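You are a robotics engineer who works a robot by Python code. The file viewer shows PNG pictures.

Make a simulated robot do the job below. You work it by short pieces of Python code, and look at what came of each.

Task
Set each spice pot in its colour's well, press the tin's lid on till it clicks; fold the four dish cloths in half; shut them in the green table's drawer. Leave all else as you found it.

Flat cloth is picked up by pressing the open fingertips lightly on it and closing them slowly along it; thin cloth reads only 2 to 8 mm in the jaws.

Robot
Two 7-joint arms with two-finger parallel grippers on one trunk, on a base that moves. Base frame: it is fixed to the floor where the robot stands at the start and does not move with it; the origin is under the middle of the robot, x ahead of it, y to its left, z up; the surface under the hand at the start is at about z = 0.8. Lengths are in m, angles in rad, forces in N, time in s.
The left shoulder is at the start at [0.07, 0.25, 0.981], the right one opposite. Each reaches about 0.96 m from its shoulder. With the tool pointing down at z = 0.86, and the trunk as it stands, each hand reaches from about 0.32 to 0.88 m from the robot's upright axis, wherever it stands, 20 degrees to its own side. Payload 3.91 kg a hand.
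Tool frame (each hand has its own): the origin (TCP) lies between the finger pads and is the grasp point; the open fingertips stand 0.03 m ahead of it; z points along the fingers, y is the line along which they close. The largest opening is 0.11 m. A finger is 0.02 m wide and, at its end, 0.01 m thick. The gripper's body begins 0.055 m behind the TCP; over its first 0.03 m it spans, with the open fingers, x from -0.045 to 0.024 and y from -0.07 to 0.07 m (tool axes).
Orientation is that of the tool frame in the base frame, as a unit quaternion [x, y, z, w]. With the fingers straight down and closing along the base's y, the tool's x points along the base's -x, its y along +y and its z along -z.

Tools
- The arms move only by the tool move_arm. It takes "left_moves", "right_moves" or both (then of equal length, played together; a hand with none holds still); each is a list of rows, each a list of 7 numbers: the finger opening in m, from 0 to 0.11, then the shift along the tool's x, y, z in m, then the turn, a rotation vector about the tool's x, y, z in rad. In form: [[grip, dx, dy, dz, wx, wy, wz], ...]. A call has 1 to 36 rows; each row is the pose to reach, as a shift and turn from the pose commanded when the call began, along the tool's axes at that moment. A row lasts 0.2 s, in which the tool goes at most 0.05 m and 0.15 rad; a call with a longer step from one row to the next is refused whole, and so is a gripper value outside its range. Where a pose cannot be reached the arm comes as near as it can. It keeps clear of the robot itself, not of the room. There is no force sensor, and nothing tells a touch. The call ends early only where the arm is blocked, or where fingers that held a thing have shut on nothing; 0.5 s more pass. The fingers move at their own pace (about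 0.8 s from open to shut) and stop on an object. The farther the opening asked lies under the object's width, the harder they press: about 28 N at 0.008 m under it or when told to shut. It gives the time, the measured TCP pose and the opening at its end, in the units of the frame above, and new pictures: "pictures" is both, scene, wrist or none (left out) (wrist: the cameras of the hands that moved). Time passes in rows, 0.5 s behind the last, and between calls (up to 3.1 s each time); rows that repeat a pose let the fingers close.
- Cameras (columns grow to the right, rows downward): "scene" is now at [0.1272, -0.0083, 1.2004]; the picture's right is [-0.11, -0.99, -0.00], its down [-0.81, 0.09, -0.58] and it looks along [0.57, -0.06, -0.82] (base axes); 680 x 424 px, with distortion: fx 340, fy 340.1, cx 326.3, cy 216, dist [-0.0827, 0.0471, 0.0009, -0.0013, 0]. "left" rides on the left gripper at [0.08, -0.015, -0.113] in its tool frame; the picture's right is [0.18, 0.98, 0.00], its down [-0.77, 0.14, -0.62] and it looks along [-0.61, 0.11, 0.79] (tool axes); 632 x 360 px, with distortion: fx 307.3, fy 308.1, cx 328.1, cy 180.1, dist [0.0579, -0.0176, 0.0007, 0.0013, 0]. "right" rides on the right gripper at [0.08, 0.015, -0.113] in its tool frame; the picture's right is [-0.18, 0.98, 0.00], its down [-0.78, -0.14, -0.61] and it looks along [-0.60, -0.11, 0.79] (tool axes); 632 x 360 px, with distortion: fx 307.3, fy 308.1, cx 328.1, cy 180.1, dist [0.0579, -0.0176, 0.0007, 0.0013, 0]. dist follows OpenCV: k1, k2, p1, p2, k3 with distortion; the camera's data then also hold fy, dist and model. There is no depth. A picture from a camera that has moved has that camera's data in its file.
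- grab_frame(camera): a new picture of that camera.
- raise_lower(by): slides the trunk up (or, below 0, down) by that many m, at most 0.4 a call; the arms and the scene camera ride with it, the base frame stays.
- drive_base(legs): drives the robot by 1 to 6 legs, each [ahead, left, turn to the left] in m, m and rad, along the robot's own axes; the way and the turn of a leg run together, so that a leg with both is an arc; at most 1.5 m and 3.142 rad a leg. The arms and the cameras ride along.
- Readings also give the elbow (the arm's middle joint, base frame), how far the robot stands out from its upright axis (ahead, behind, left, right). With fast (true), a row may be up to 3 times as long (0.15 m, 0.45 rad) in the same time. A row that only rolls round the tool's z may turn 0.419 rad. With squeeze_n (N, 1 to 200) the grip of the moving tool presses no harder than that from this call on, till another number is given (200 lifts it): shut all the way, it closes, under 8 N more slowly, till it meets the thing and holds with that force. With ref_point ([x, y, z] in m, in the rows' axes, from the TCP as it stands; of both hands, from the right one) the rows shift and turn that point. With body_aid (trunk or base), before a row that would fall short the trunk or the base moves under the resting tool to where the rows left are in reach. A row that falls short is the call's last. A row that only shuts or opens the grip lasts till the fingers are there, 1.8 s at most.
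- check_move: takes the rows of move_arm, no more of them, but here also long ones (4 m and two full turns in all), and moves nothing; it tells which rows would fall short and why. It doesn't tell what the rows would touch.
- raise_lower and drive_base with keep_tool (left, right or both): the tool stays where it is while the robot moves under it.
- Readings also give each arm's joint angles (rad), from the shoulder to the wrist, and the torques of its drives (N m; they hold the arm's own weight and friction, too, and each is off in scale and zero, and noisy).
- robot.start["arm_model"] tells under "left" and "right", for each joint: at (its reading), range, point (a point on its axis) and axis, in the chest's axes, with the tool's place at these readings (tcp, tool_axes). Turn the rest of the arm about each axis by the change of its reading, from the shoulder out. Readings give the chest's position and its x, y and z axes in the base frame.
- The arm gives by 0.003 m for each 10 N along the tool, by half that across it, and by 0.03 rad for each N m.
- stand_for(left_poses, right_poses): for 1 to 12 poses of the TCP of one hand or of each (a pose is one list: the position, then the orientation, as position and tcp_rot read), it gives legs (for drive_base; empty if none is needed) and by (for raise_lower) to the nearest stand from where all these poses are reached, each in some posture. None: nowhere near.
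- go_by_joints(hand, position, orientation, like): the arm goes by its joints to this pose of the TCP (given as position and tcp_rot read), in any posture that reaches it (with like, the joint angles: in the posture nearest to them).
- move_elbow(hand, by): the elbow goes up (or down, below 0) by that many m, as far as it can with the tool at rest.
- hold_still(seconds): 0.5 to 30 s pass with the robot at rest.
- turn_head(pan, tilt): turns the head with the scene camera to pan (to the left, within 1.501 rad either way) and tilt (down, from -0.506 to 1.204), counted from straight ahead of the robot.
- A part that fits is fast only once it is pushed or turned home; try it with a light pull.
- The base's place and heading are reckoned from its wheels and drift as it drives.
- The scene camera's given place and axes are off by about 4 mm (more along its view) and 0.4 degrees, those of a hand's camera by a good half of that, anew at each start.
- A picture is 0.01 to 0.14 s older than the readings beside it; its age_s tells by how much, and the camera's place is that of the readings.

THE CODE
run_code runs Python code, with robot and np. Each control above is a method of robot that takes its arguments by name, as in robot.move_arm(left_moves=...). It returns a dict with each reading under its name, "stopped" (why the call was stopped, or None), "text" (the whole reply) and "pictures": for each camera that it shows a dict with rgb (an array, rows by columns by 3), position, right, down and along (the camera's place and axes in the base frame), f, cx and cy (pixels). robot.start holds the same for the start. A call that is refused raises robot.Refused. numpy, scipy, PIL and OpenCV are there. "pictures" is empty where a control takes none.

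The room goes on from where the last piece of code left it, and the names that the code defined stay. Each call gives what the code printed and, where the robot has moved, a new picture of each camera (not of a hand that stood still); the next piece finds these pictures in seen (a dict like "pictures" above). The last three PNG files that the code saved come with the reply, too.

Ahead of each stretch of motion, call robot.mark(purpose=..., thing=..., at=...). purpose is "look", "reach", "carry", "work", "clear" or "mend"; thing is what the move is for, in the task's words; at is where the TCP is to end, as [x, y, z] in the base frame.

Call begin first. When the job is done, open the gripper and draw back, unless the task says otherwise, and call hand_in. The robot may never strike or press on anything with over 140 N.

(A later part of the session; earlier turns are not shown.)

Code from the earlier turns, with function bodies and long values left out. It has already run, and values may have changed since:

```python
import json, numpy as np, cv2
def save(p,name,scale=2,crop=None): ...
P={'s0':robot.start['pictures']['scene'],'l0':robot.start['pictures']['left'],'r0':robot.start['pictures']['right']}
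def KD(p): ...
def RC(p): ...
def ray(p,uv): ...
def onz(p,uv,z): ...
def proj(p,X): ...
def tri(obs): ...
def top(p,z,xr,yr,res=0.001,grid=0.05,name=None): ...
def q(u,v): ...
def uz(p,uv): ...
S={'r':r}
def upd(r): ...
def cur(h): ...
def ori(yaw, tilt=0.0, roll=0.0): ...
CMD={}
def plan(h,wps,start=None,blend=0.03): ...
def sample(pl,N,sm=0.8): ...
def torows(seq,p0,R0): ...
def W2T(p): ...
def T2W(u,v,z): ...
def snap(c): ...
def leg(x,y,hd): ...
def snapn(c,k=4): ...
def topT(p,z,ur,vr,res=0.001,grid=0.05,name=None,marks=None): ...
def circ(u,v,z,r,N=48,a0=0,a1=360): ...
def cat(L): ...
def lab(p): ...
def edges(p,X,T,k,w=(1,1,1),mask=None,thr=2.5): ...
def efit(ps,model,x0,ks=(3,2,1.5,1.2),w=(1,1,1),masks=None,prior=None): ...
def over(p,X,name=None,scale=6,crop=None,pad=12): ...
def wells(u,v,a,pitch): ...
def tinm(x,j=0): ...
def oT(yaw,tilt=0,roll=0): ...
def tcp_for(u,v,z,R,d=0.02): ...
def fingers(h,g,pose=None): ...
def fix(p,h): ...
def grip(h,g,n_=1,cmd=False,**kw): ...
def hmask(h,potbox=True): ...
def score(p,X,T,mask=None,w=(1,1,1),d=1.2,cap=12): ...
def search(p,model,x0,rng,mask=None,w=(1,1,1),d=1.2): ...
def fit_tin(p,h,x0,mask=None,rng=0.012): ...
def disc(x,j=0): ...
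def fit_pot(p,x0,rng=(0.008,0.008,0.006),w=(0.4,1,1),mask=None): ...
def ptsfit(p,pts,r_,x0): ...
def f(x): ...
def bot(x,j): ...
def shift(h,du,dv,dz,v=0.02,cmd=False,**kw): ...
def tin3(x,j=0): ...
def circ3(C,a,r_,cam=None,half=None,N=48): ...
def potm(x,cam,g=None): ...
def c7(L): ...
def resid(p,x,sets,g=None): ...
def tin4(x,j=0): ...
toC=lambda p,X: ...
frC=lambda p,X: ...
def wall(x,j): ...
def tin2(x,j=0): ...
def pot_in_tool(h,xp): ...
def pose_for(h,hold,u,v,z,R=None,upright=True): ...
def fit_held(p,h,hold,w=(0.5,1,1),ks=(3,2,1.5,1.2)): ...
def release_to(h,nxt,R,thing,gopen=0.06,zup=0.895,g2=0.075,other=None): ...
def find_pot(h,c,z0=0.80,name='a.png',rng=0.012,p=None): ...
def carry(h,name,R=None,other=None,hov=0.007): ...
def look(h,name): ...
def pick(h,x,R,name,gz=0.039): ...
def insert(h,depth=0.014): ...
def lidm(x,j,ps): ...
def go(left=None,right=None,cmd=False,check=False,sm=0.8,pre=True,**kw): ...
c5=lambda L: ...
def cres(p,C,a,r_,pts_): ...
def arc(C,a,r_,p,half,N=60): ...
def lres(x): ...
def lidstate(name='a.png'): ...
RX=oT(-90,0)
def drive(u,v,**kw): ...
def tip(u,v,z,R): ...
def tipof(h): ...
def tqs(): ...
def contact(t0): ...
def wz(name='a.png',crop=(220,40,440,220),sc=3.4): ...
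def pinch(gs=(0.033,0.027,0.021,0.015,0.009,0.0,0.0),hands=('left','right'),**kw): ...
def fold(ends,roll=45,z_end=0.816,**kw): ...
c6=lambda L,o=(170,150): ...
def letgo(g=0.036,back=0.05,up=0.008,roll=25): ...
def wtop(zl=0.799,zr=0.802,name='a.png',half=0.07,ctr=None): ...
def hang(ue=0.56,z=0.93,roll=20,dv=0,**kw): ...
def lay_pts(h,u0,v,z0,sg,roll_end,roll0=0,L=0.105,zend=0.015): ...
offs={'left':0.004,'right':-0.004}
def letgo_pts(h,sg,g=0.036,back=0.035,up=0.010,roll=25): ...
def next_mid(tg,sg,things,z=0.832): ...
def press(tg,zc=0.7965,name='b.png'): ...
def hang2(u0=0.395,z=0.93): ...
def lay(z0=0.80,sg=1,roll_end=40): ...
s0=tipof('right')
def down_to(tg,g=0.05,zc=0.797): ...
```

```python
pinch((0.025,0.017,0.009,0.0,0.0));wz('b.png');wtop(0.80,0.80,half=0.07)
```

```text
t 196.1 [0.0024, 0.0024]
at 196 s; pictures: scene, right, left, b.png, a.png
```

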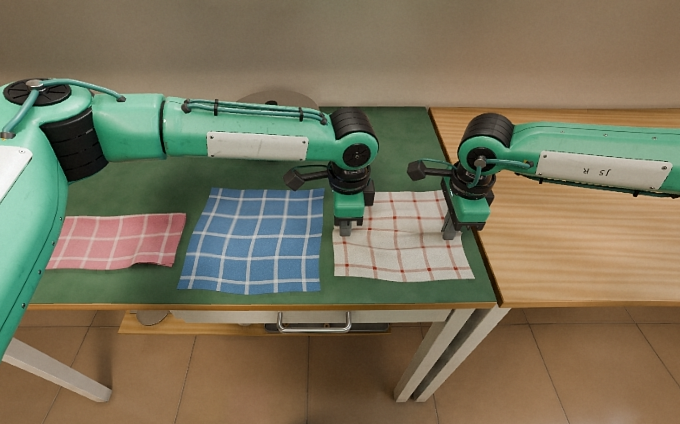

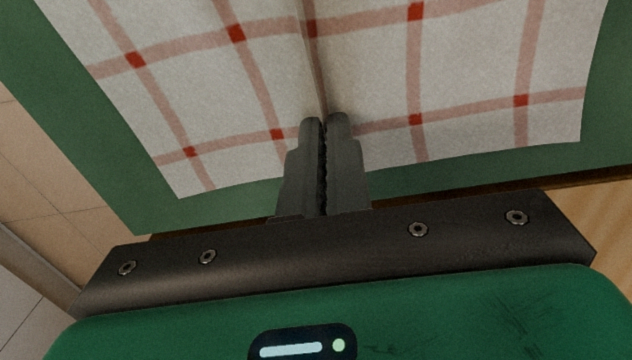

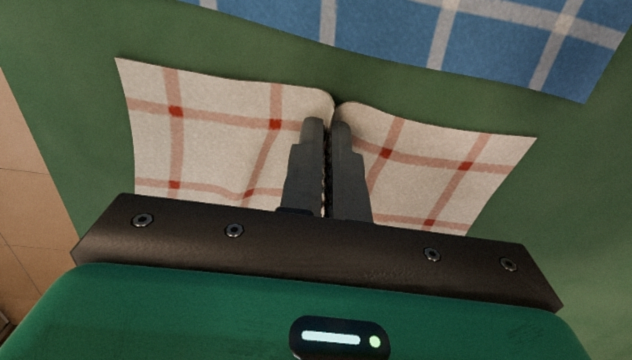

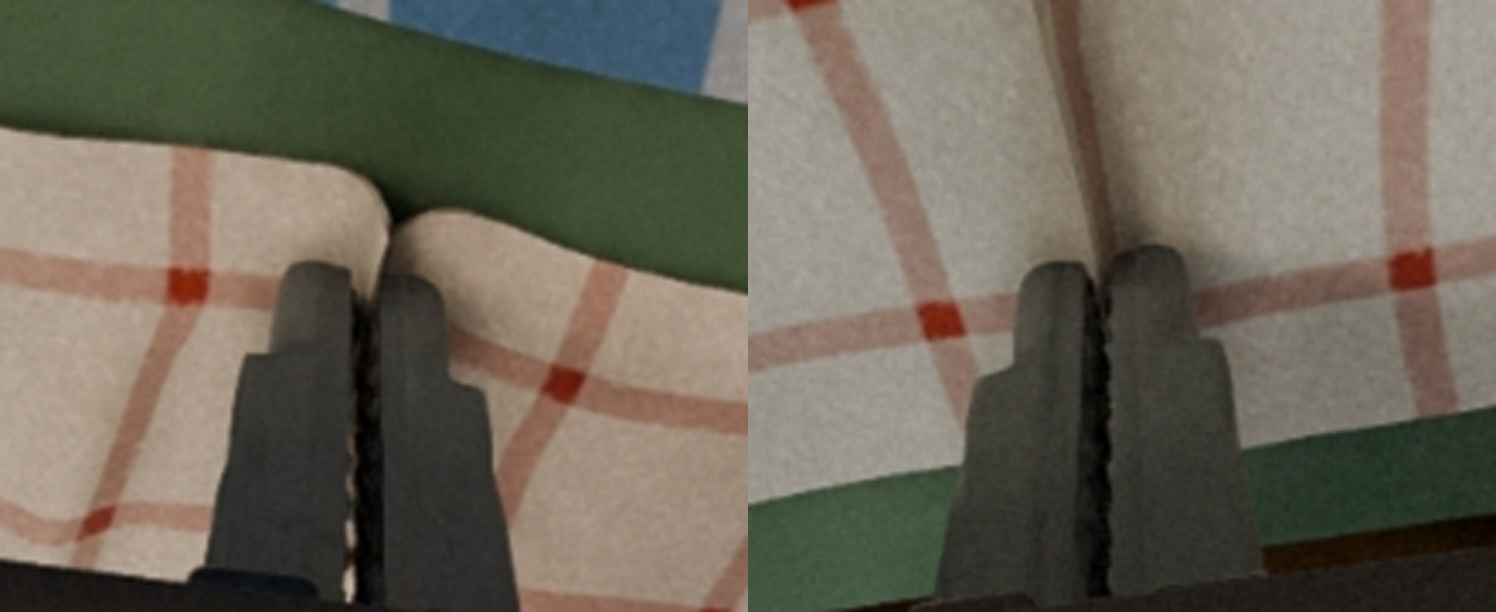

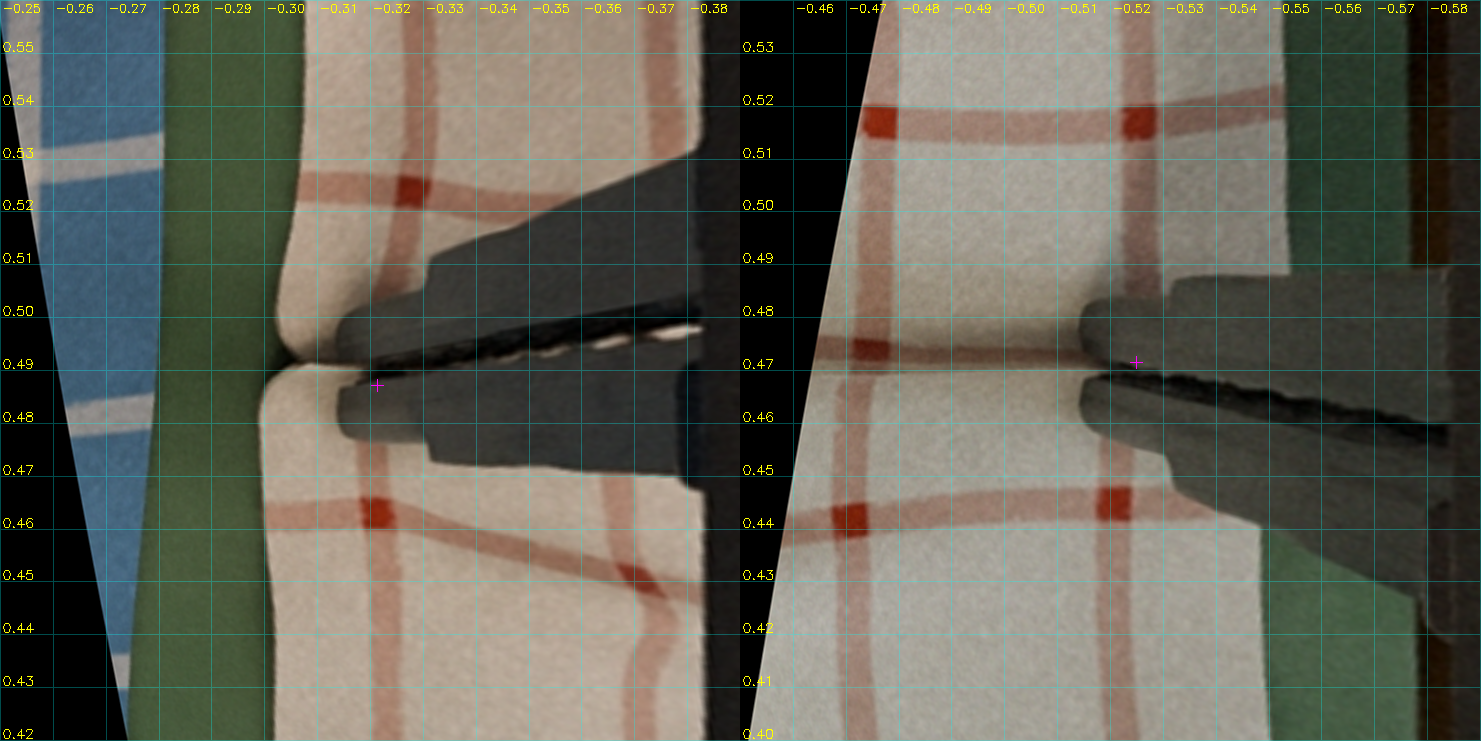

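```python
def hang_lay(u0=0.395,z=0.93,L=0.105,roll_end=40):
    a={};um=np.mean([tipof(h)[0] for h in ('left','right')]);du=u0-um
    for h in ('left','right'):
        s0=tipof(h);ue=u0+offs[h]
        a[h]=[dict(p=tip(s0[0]+0.2*du,s0[1],0.86,RX),R=RX,v=0.018),dict(p=tip(ue-0.3*du,s0[1],z-0.006,RX),v=0.018),dict(p=tip(ue,s0[1],z+0.006,RX),v=0.014),dict(p=tip(ue,s0[1],z-0.002,RX),n=2)]+lay_pts(h,ue,s0[1],0.80,1,-roll_end,L=L)
    return go(**a,sm=0.6)
hang_lay(L=0.107)
wz(crop=(170,0,480,230),sc=2.5);save(snap('scene'),'b.png',6,(290,130,530,330))
```

```text
left N 24 t 201.5 at [ 0.6147 -0.1126  0.8366] uv [ 0.5356 -0.3219  0.8366] err mm [ 0.5 -0.4 -1.4] rot [ 0.002 -0.006  0.001] grip 0.0024 elbow [ 0.409  -0.0459  1.042 ]
right N 24 t 201.5 at [ 0.6786 -0.3054  0.8361] uv [ 0.5275 -0.5249  0.8361] err mm [ 0.2  0.1 -1.9] rot [-0.002 -0.    -0.   ] grip 0.0024 elbow [ 0.3572 -0.7348  1.0851]
at 202 s; pictures: scene, right, left, a.png, b.png
```

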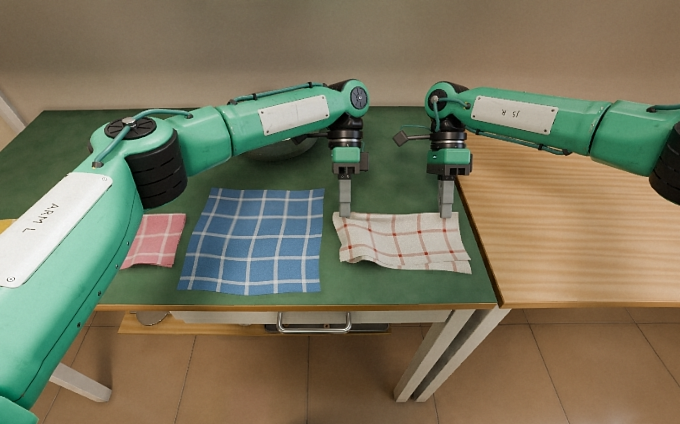

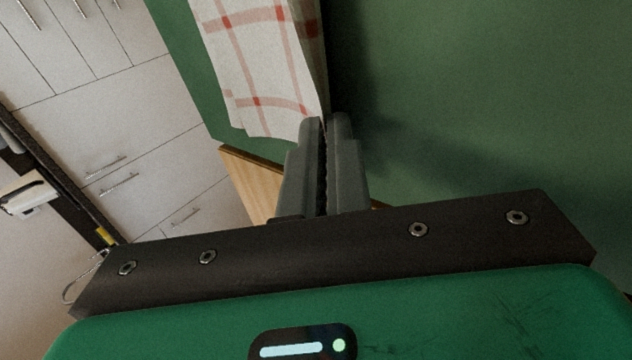

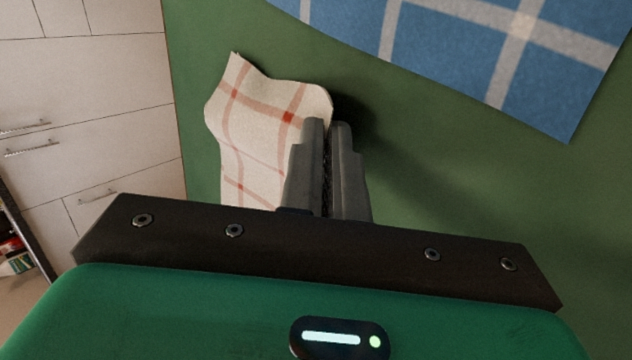

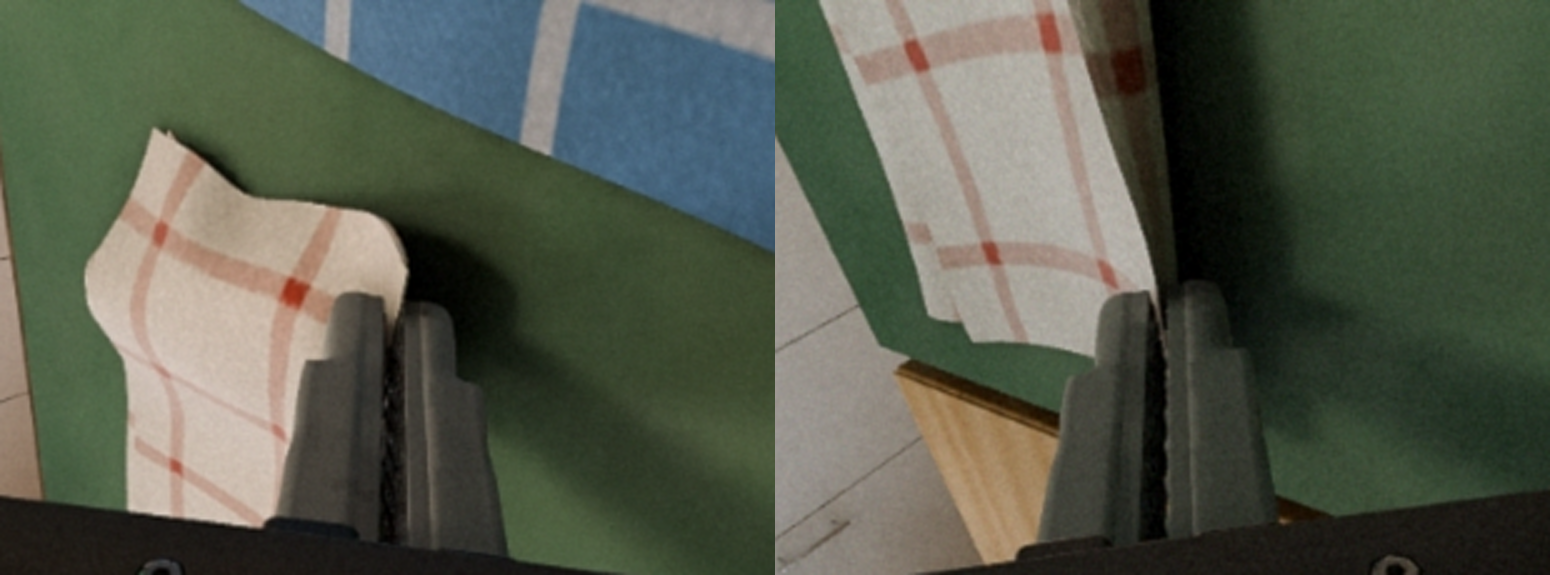

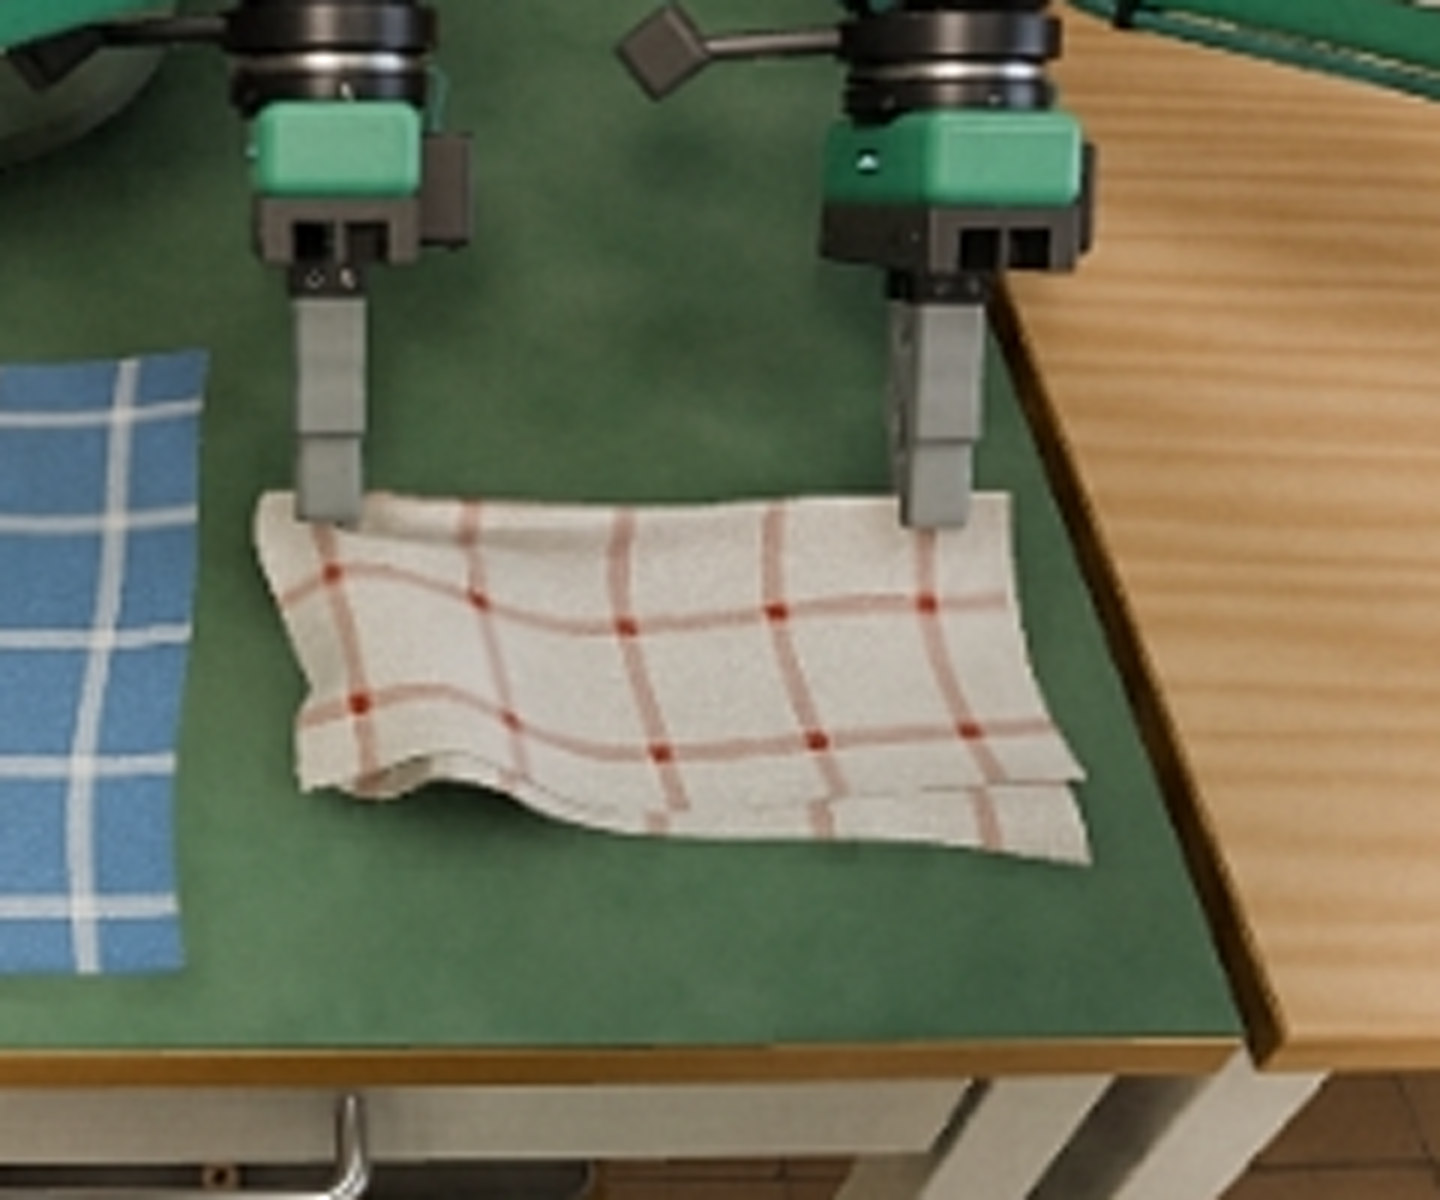

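```python
robot.mark(purpose='clear',thing='white dish cloth',at=list(cur('left')[0]+T2W(0.02,0,0.025)))
go(**{h:letgo_pts(h,1,back=0.04) for h in ('left','right')},sm=0.3)
robot.mark(purpose='mend',thing='white dish cloth',at=list(tip(0.45,-0.31,0.80,RX)))
go(left=[dict(p=tip(0.52,-0.318,0.85,RX),R=RX,v=0.025),dict(p=tip(0.45,-0.315,0.85,RX),v=0.025)],right=[dict(p=tip(0.52,-0.52,0.85,RX),R=RX,v=0.025),dict(p=tip(0.45,-0.51,0.85,RX),v=0.025)])
wtop(0.802,0.802,half=0.09,ctr={'left':(0.46,-0.34),'right':(0.46,-0.51)});save(snap('scene'),'b.png',6,(290,130,530,330))
```

```text
left N 6 t 203.4 at [ 0.6334 -0.1052  0.8626] uv [ 0.5558 -0.3216  0.8626] err mm [0.3 0.5 0.4] rot [-0. -0. -0.] grip 0.0364 elbow [ 0.4117 -0.0246  1.0781]
right N 6 t 203.4 at [ 0.6978 -0.2991  0.8619] uv [ 0.5477 -0.5257  0.8619] err mm [ 0.9 -0.6 -0. ] rot [0.001 0.002 0.001] grip 0.0364 elbow [ 0.3433 -0.7575  1.111 ]
left N 7 t 205.4 at [ 0.5318 -0.1362  0.8794] uv [ 0.4497 -0.3148  0.8794] err mm [-0.3  0.1 -0.6] rot [0.001 0.004 0.003] grip 0.0364 elbow [0.4022 0.0494 1.128 ]
right N 7 t 205.4 at [ 0.6008 -0.3187  0.8797] uv [ 0.45   -0.5099  0.8797] err mm [ 0.   0.1 -0.3] rot [ 0.001  0.002 -0.005] grip 0.0364 elbow [ 0.2764 -0.8326  1.1351]
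at 205 s; pictures: scene, right, left, a.png, b.png
```

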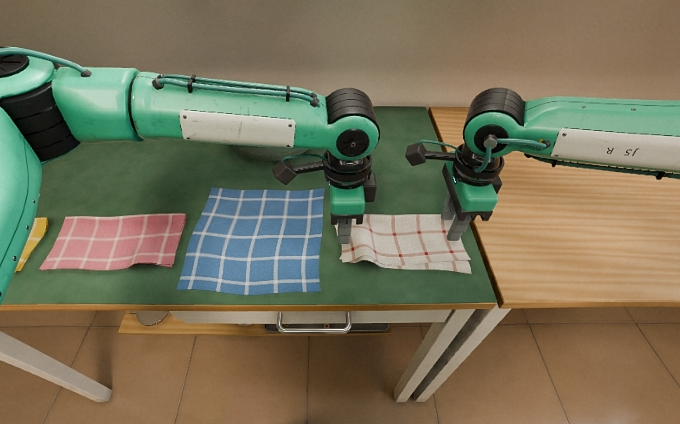

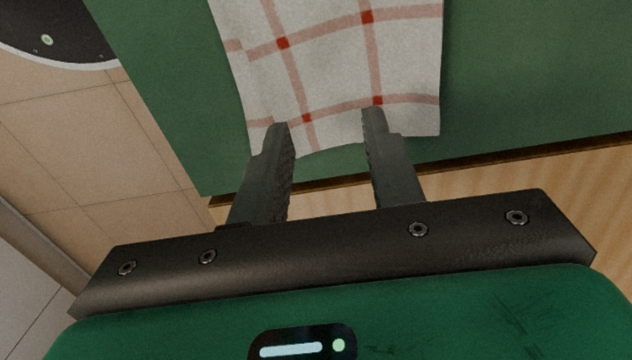

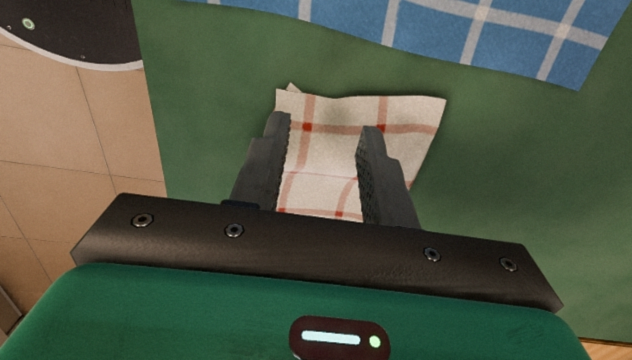

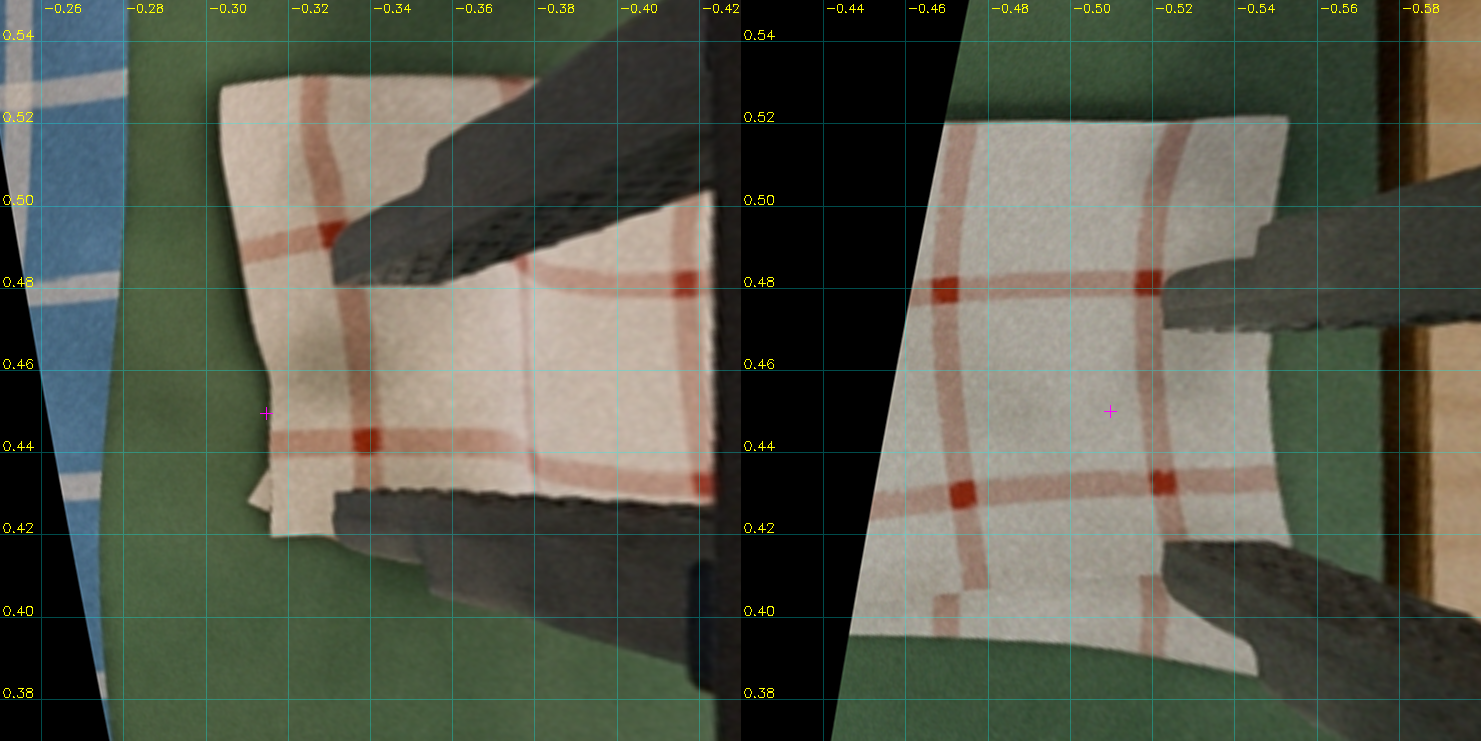

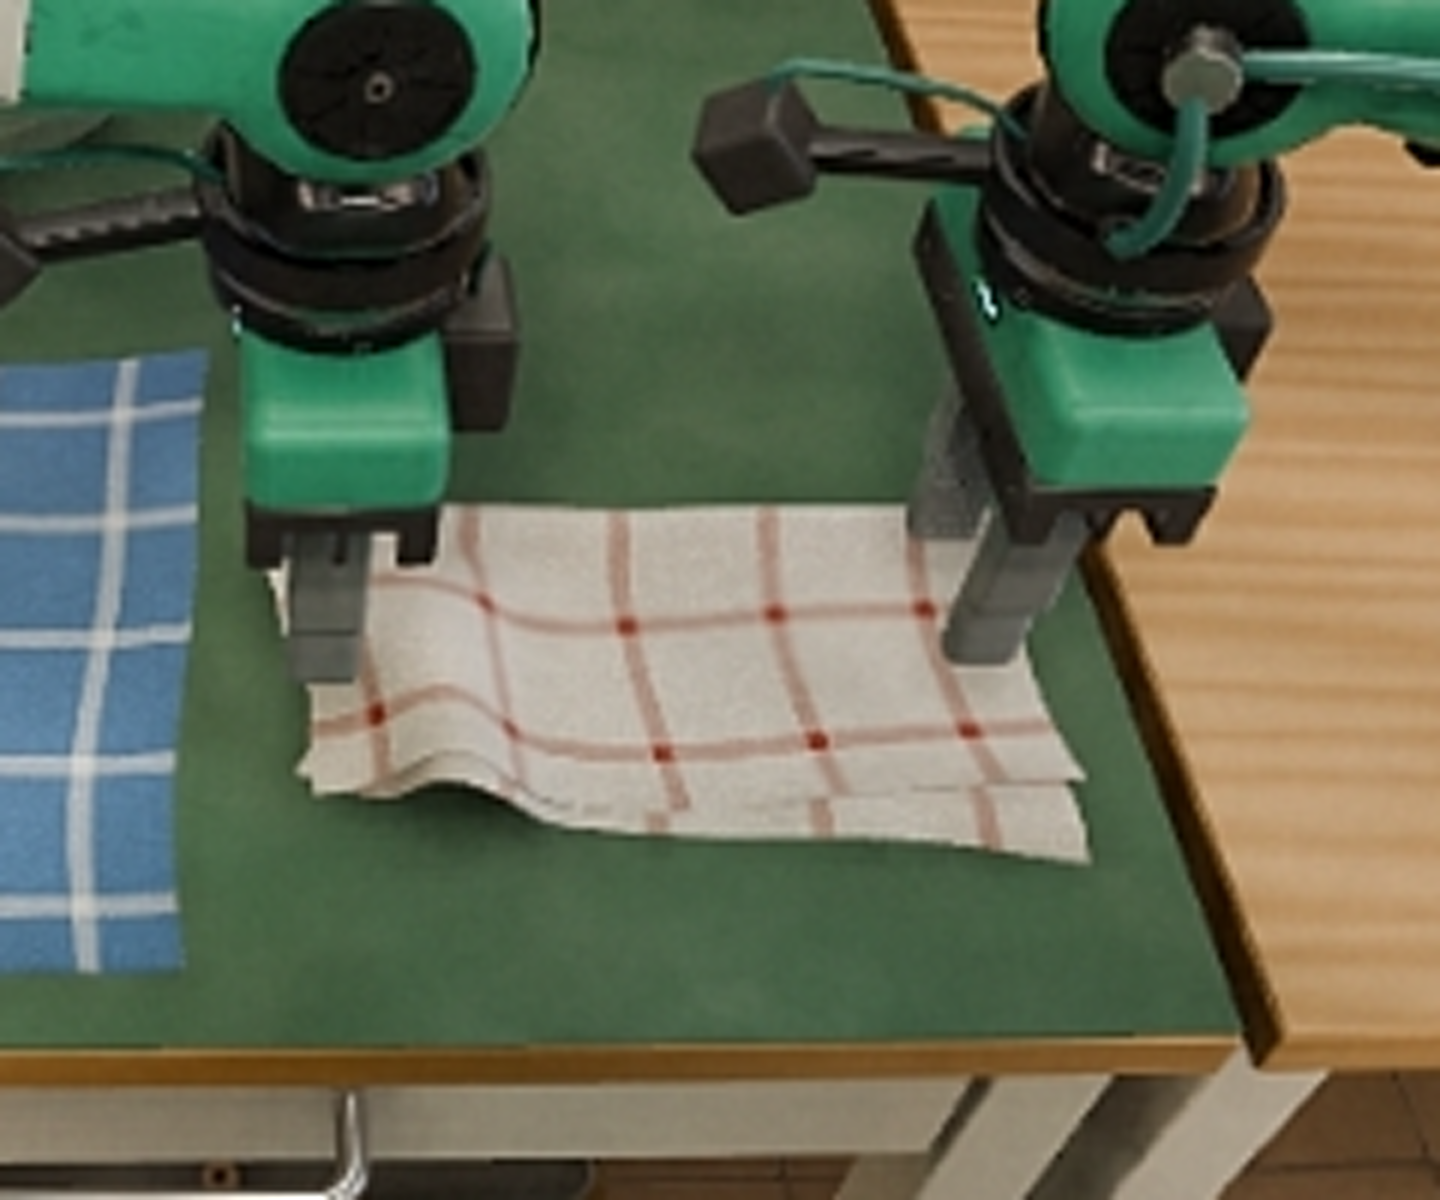

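```python
go(left=[dict(p=tip(0.45,-0.352,0.828,RX),R=RX,v=0.02),dict(p=tip(0.45,-0.347,0.812,RX),v=0.008),dict(p=tip(0.45,-0.345,0.7996,RX),v=0.006)],
   right=[dict(p=tip(0.455,-0.527,0.828,RX),R=RX,v=0.02),dict(p=tip(0.455,-0.527,0.812,RX),v=0.008),dict(p=tip(0.455,-0.527,0.7996,RX),v=0.006)],sm=0.3)
go(left=[dict(p=CMD['left'][0]+T2W(-0.002,0,0),n=1)],right=[dict(p=CMD['right'][0]+T2W(-0.019,0.002,0),v=0.006)],cmd=True,sm=0.3)
wz(crop=(170,0,480,230),sc=2.5);save(snap('scene'),'b.png',6,(290,130,530,330))
```

```text
left N 7 t 207.7 at [ 0.5424 -0.1646  0.831 ] uv [ 0.4497 -0.3451  0.831 ] err mm [-0.3 -0.2  1.4] rot [ 0.002 -0.001 -0.005] grip 0.0353 elbow [0.4088 0.0161 1.1018]
right N 7 t 207.7 at [ 0.6109 -0.3325  0.8306] uv [ 0.4546 -0.5264  0.8306] err mm [-0.6  0.5  1. ] rot [-0.002 -0.003  0.005] grip 0.0357 elbow [ 0.2737 -0.837   1.1151]
left N 4 t 208.7 at [ 0.541  -0.1648  0.8311] uv [ 0.4483 -0.3448  0.8311] err mm [0.2 0.3 1.5] rot [ 0.002 -0.004 -0.007] grip 0.0357 elbow [0.4091 0.0168 1.102 ]
right N 4 t 208.7 at [ 0.5928 -0.3377  0.8305] uv [ 0.4359 -0.5249  0.8305] err mm [-0.2  0.1  0.9] rot [-0.003 -0.005  0.007] grip 0.0353 elbow [ 0.2676 -0.8421  1.1139]
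at 209 s; pictures: scene, right, left, a.png, b.png
```

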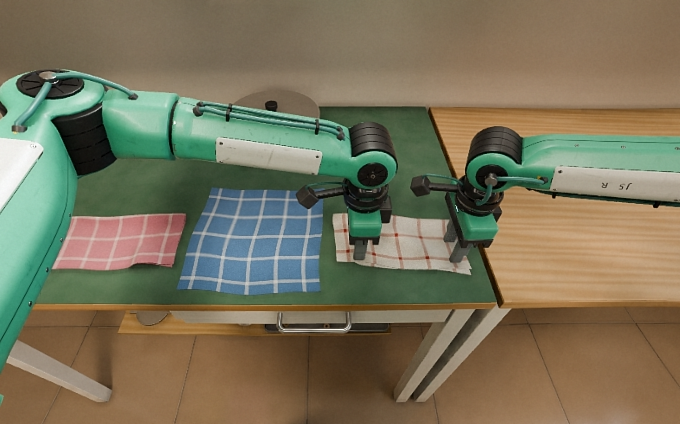

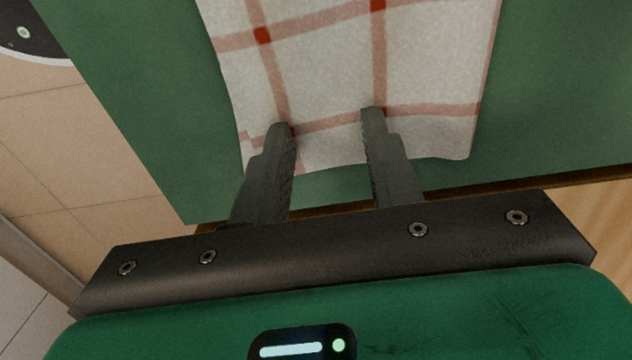

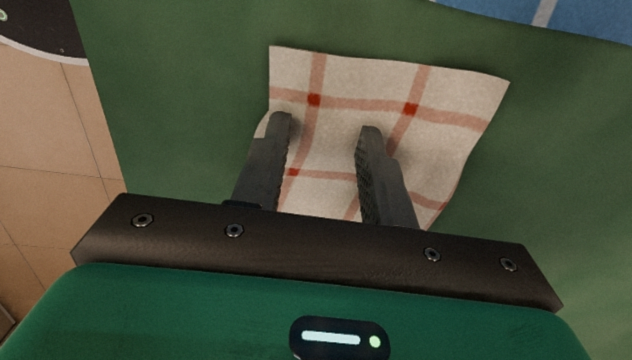

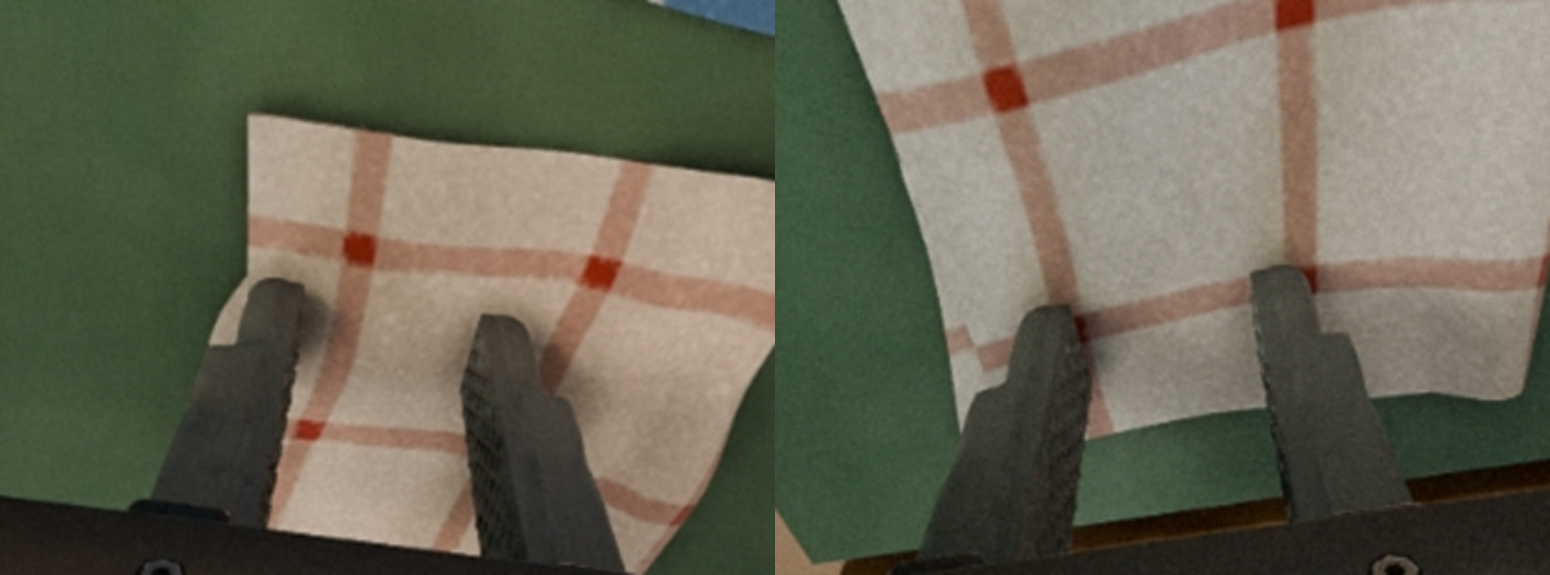

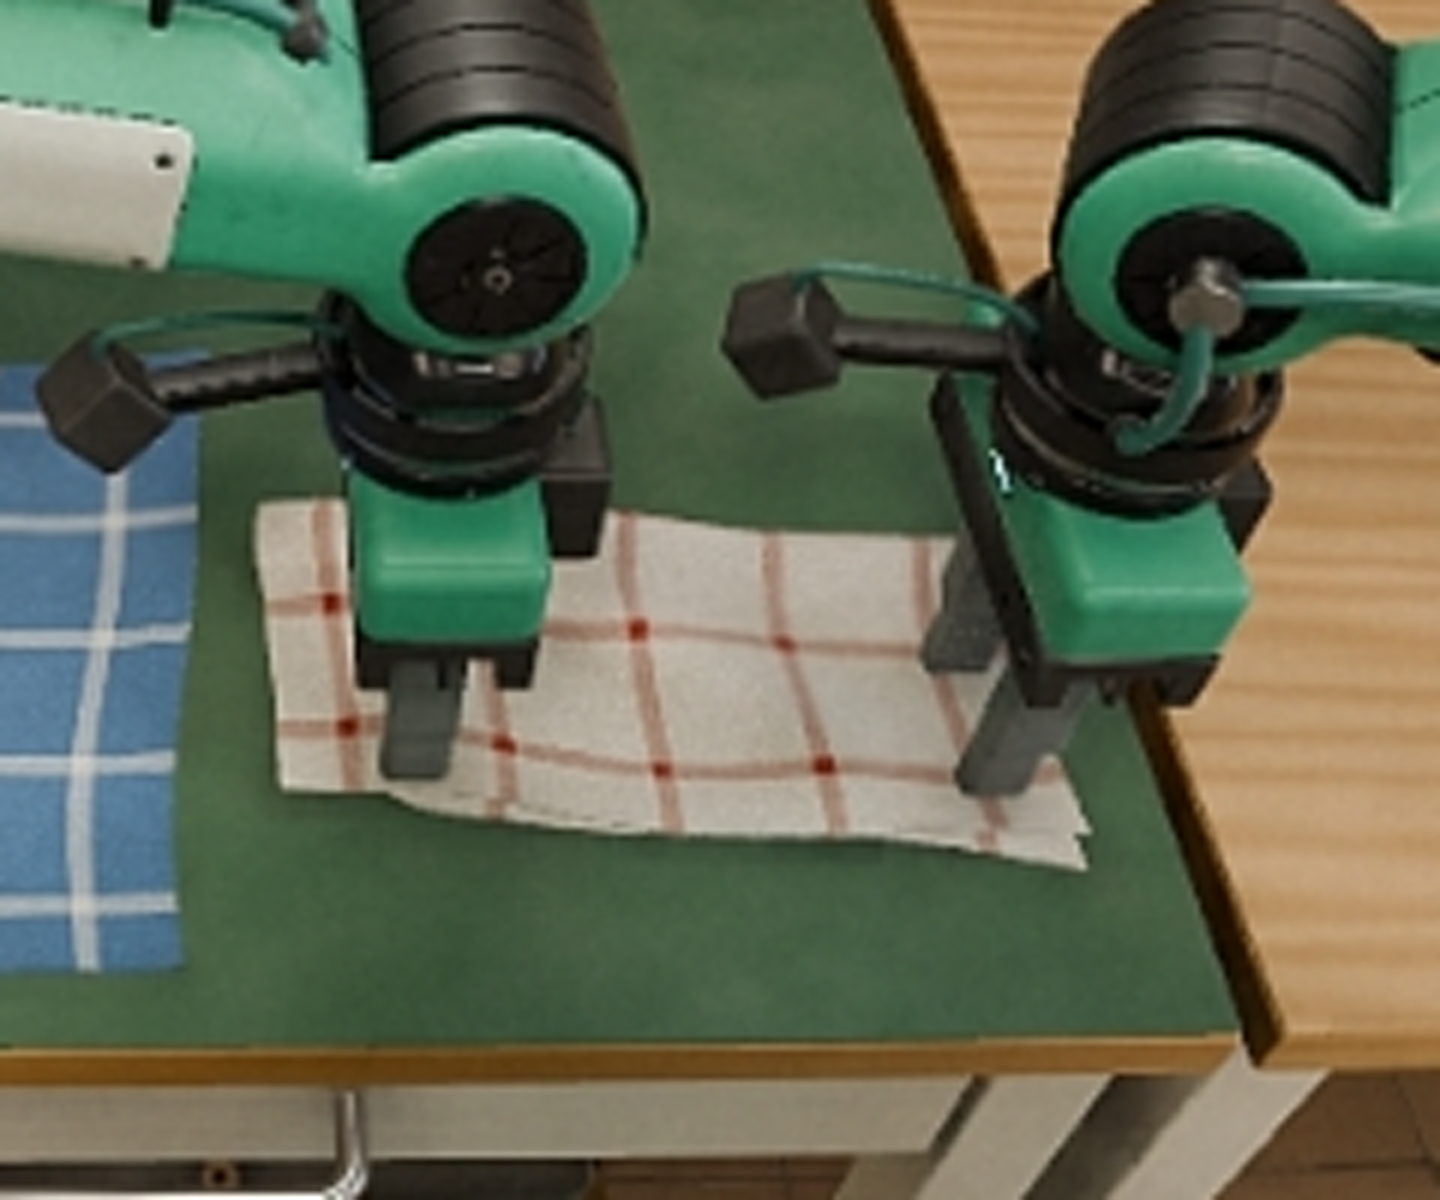

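```python
robot.mark(purpose='reach',thing='blue dish cloth',at=list(tip(0.4875,-0.048,0.80,RX)))
tg={'left':(0.4875,-0.048),'right':(0.472,-0.252)};a={}
for h in tg:
    s0=tipof(h);m=(s0[:2]+np.array(tg[h]))/2
    a[h]=[dict(p=tip(s0[0],s0[1],0.83,RX),R=RX,v=0.02),dict(p=tip(m[0],m[1],0.85,RX),g=0.044),dict(p=tip(*tg[h],0.835,RX),v=0.035)]
go(**a)
wtop(0.799,0.80,half=0.06);save(snap('scene'),'b.png',4,(150,130,520,330))
```

```text
left N 10 t 211.9 at [0.4709 0.1263 0.8626] uv [ 0.4852 -0.0477  0.8626] err mm [-2.3 -0.5 -2.4] rot [-0.006 -0.001  0.005] grip 0.0434 elbow [0.282  0.2581 1.1191]
right N 10 t 211.9 at [ 0.5315 -0.0687  0.8657] uv [ 0.4732 -0.2515  0.8657] err mm [1.  0.9 0.7] rot [ 0.005  0.004 -0.   ] grip 0.0437 elbow [ 0.4016 -0.6108  1.1282]
at 212 s; pictures: scene, right, left, a.png, b.png
```

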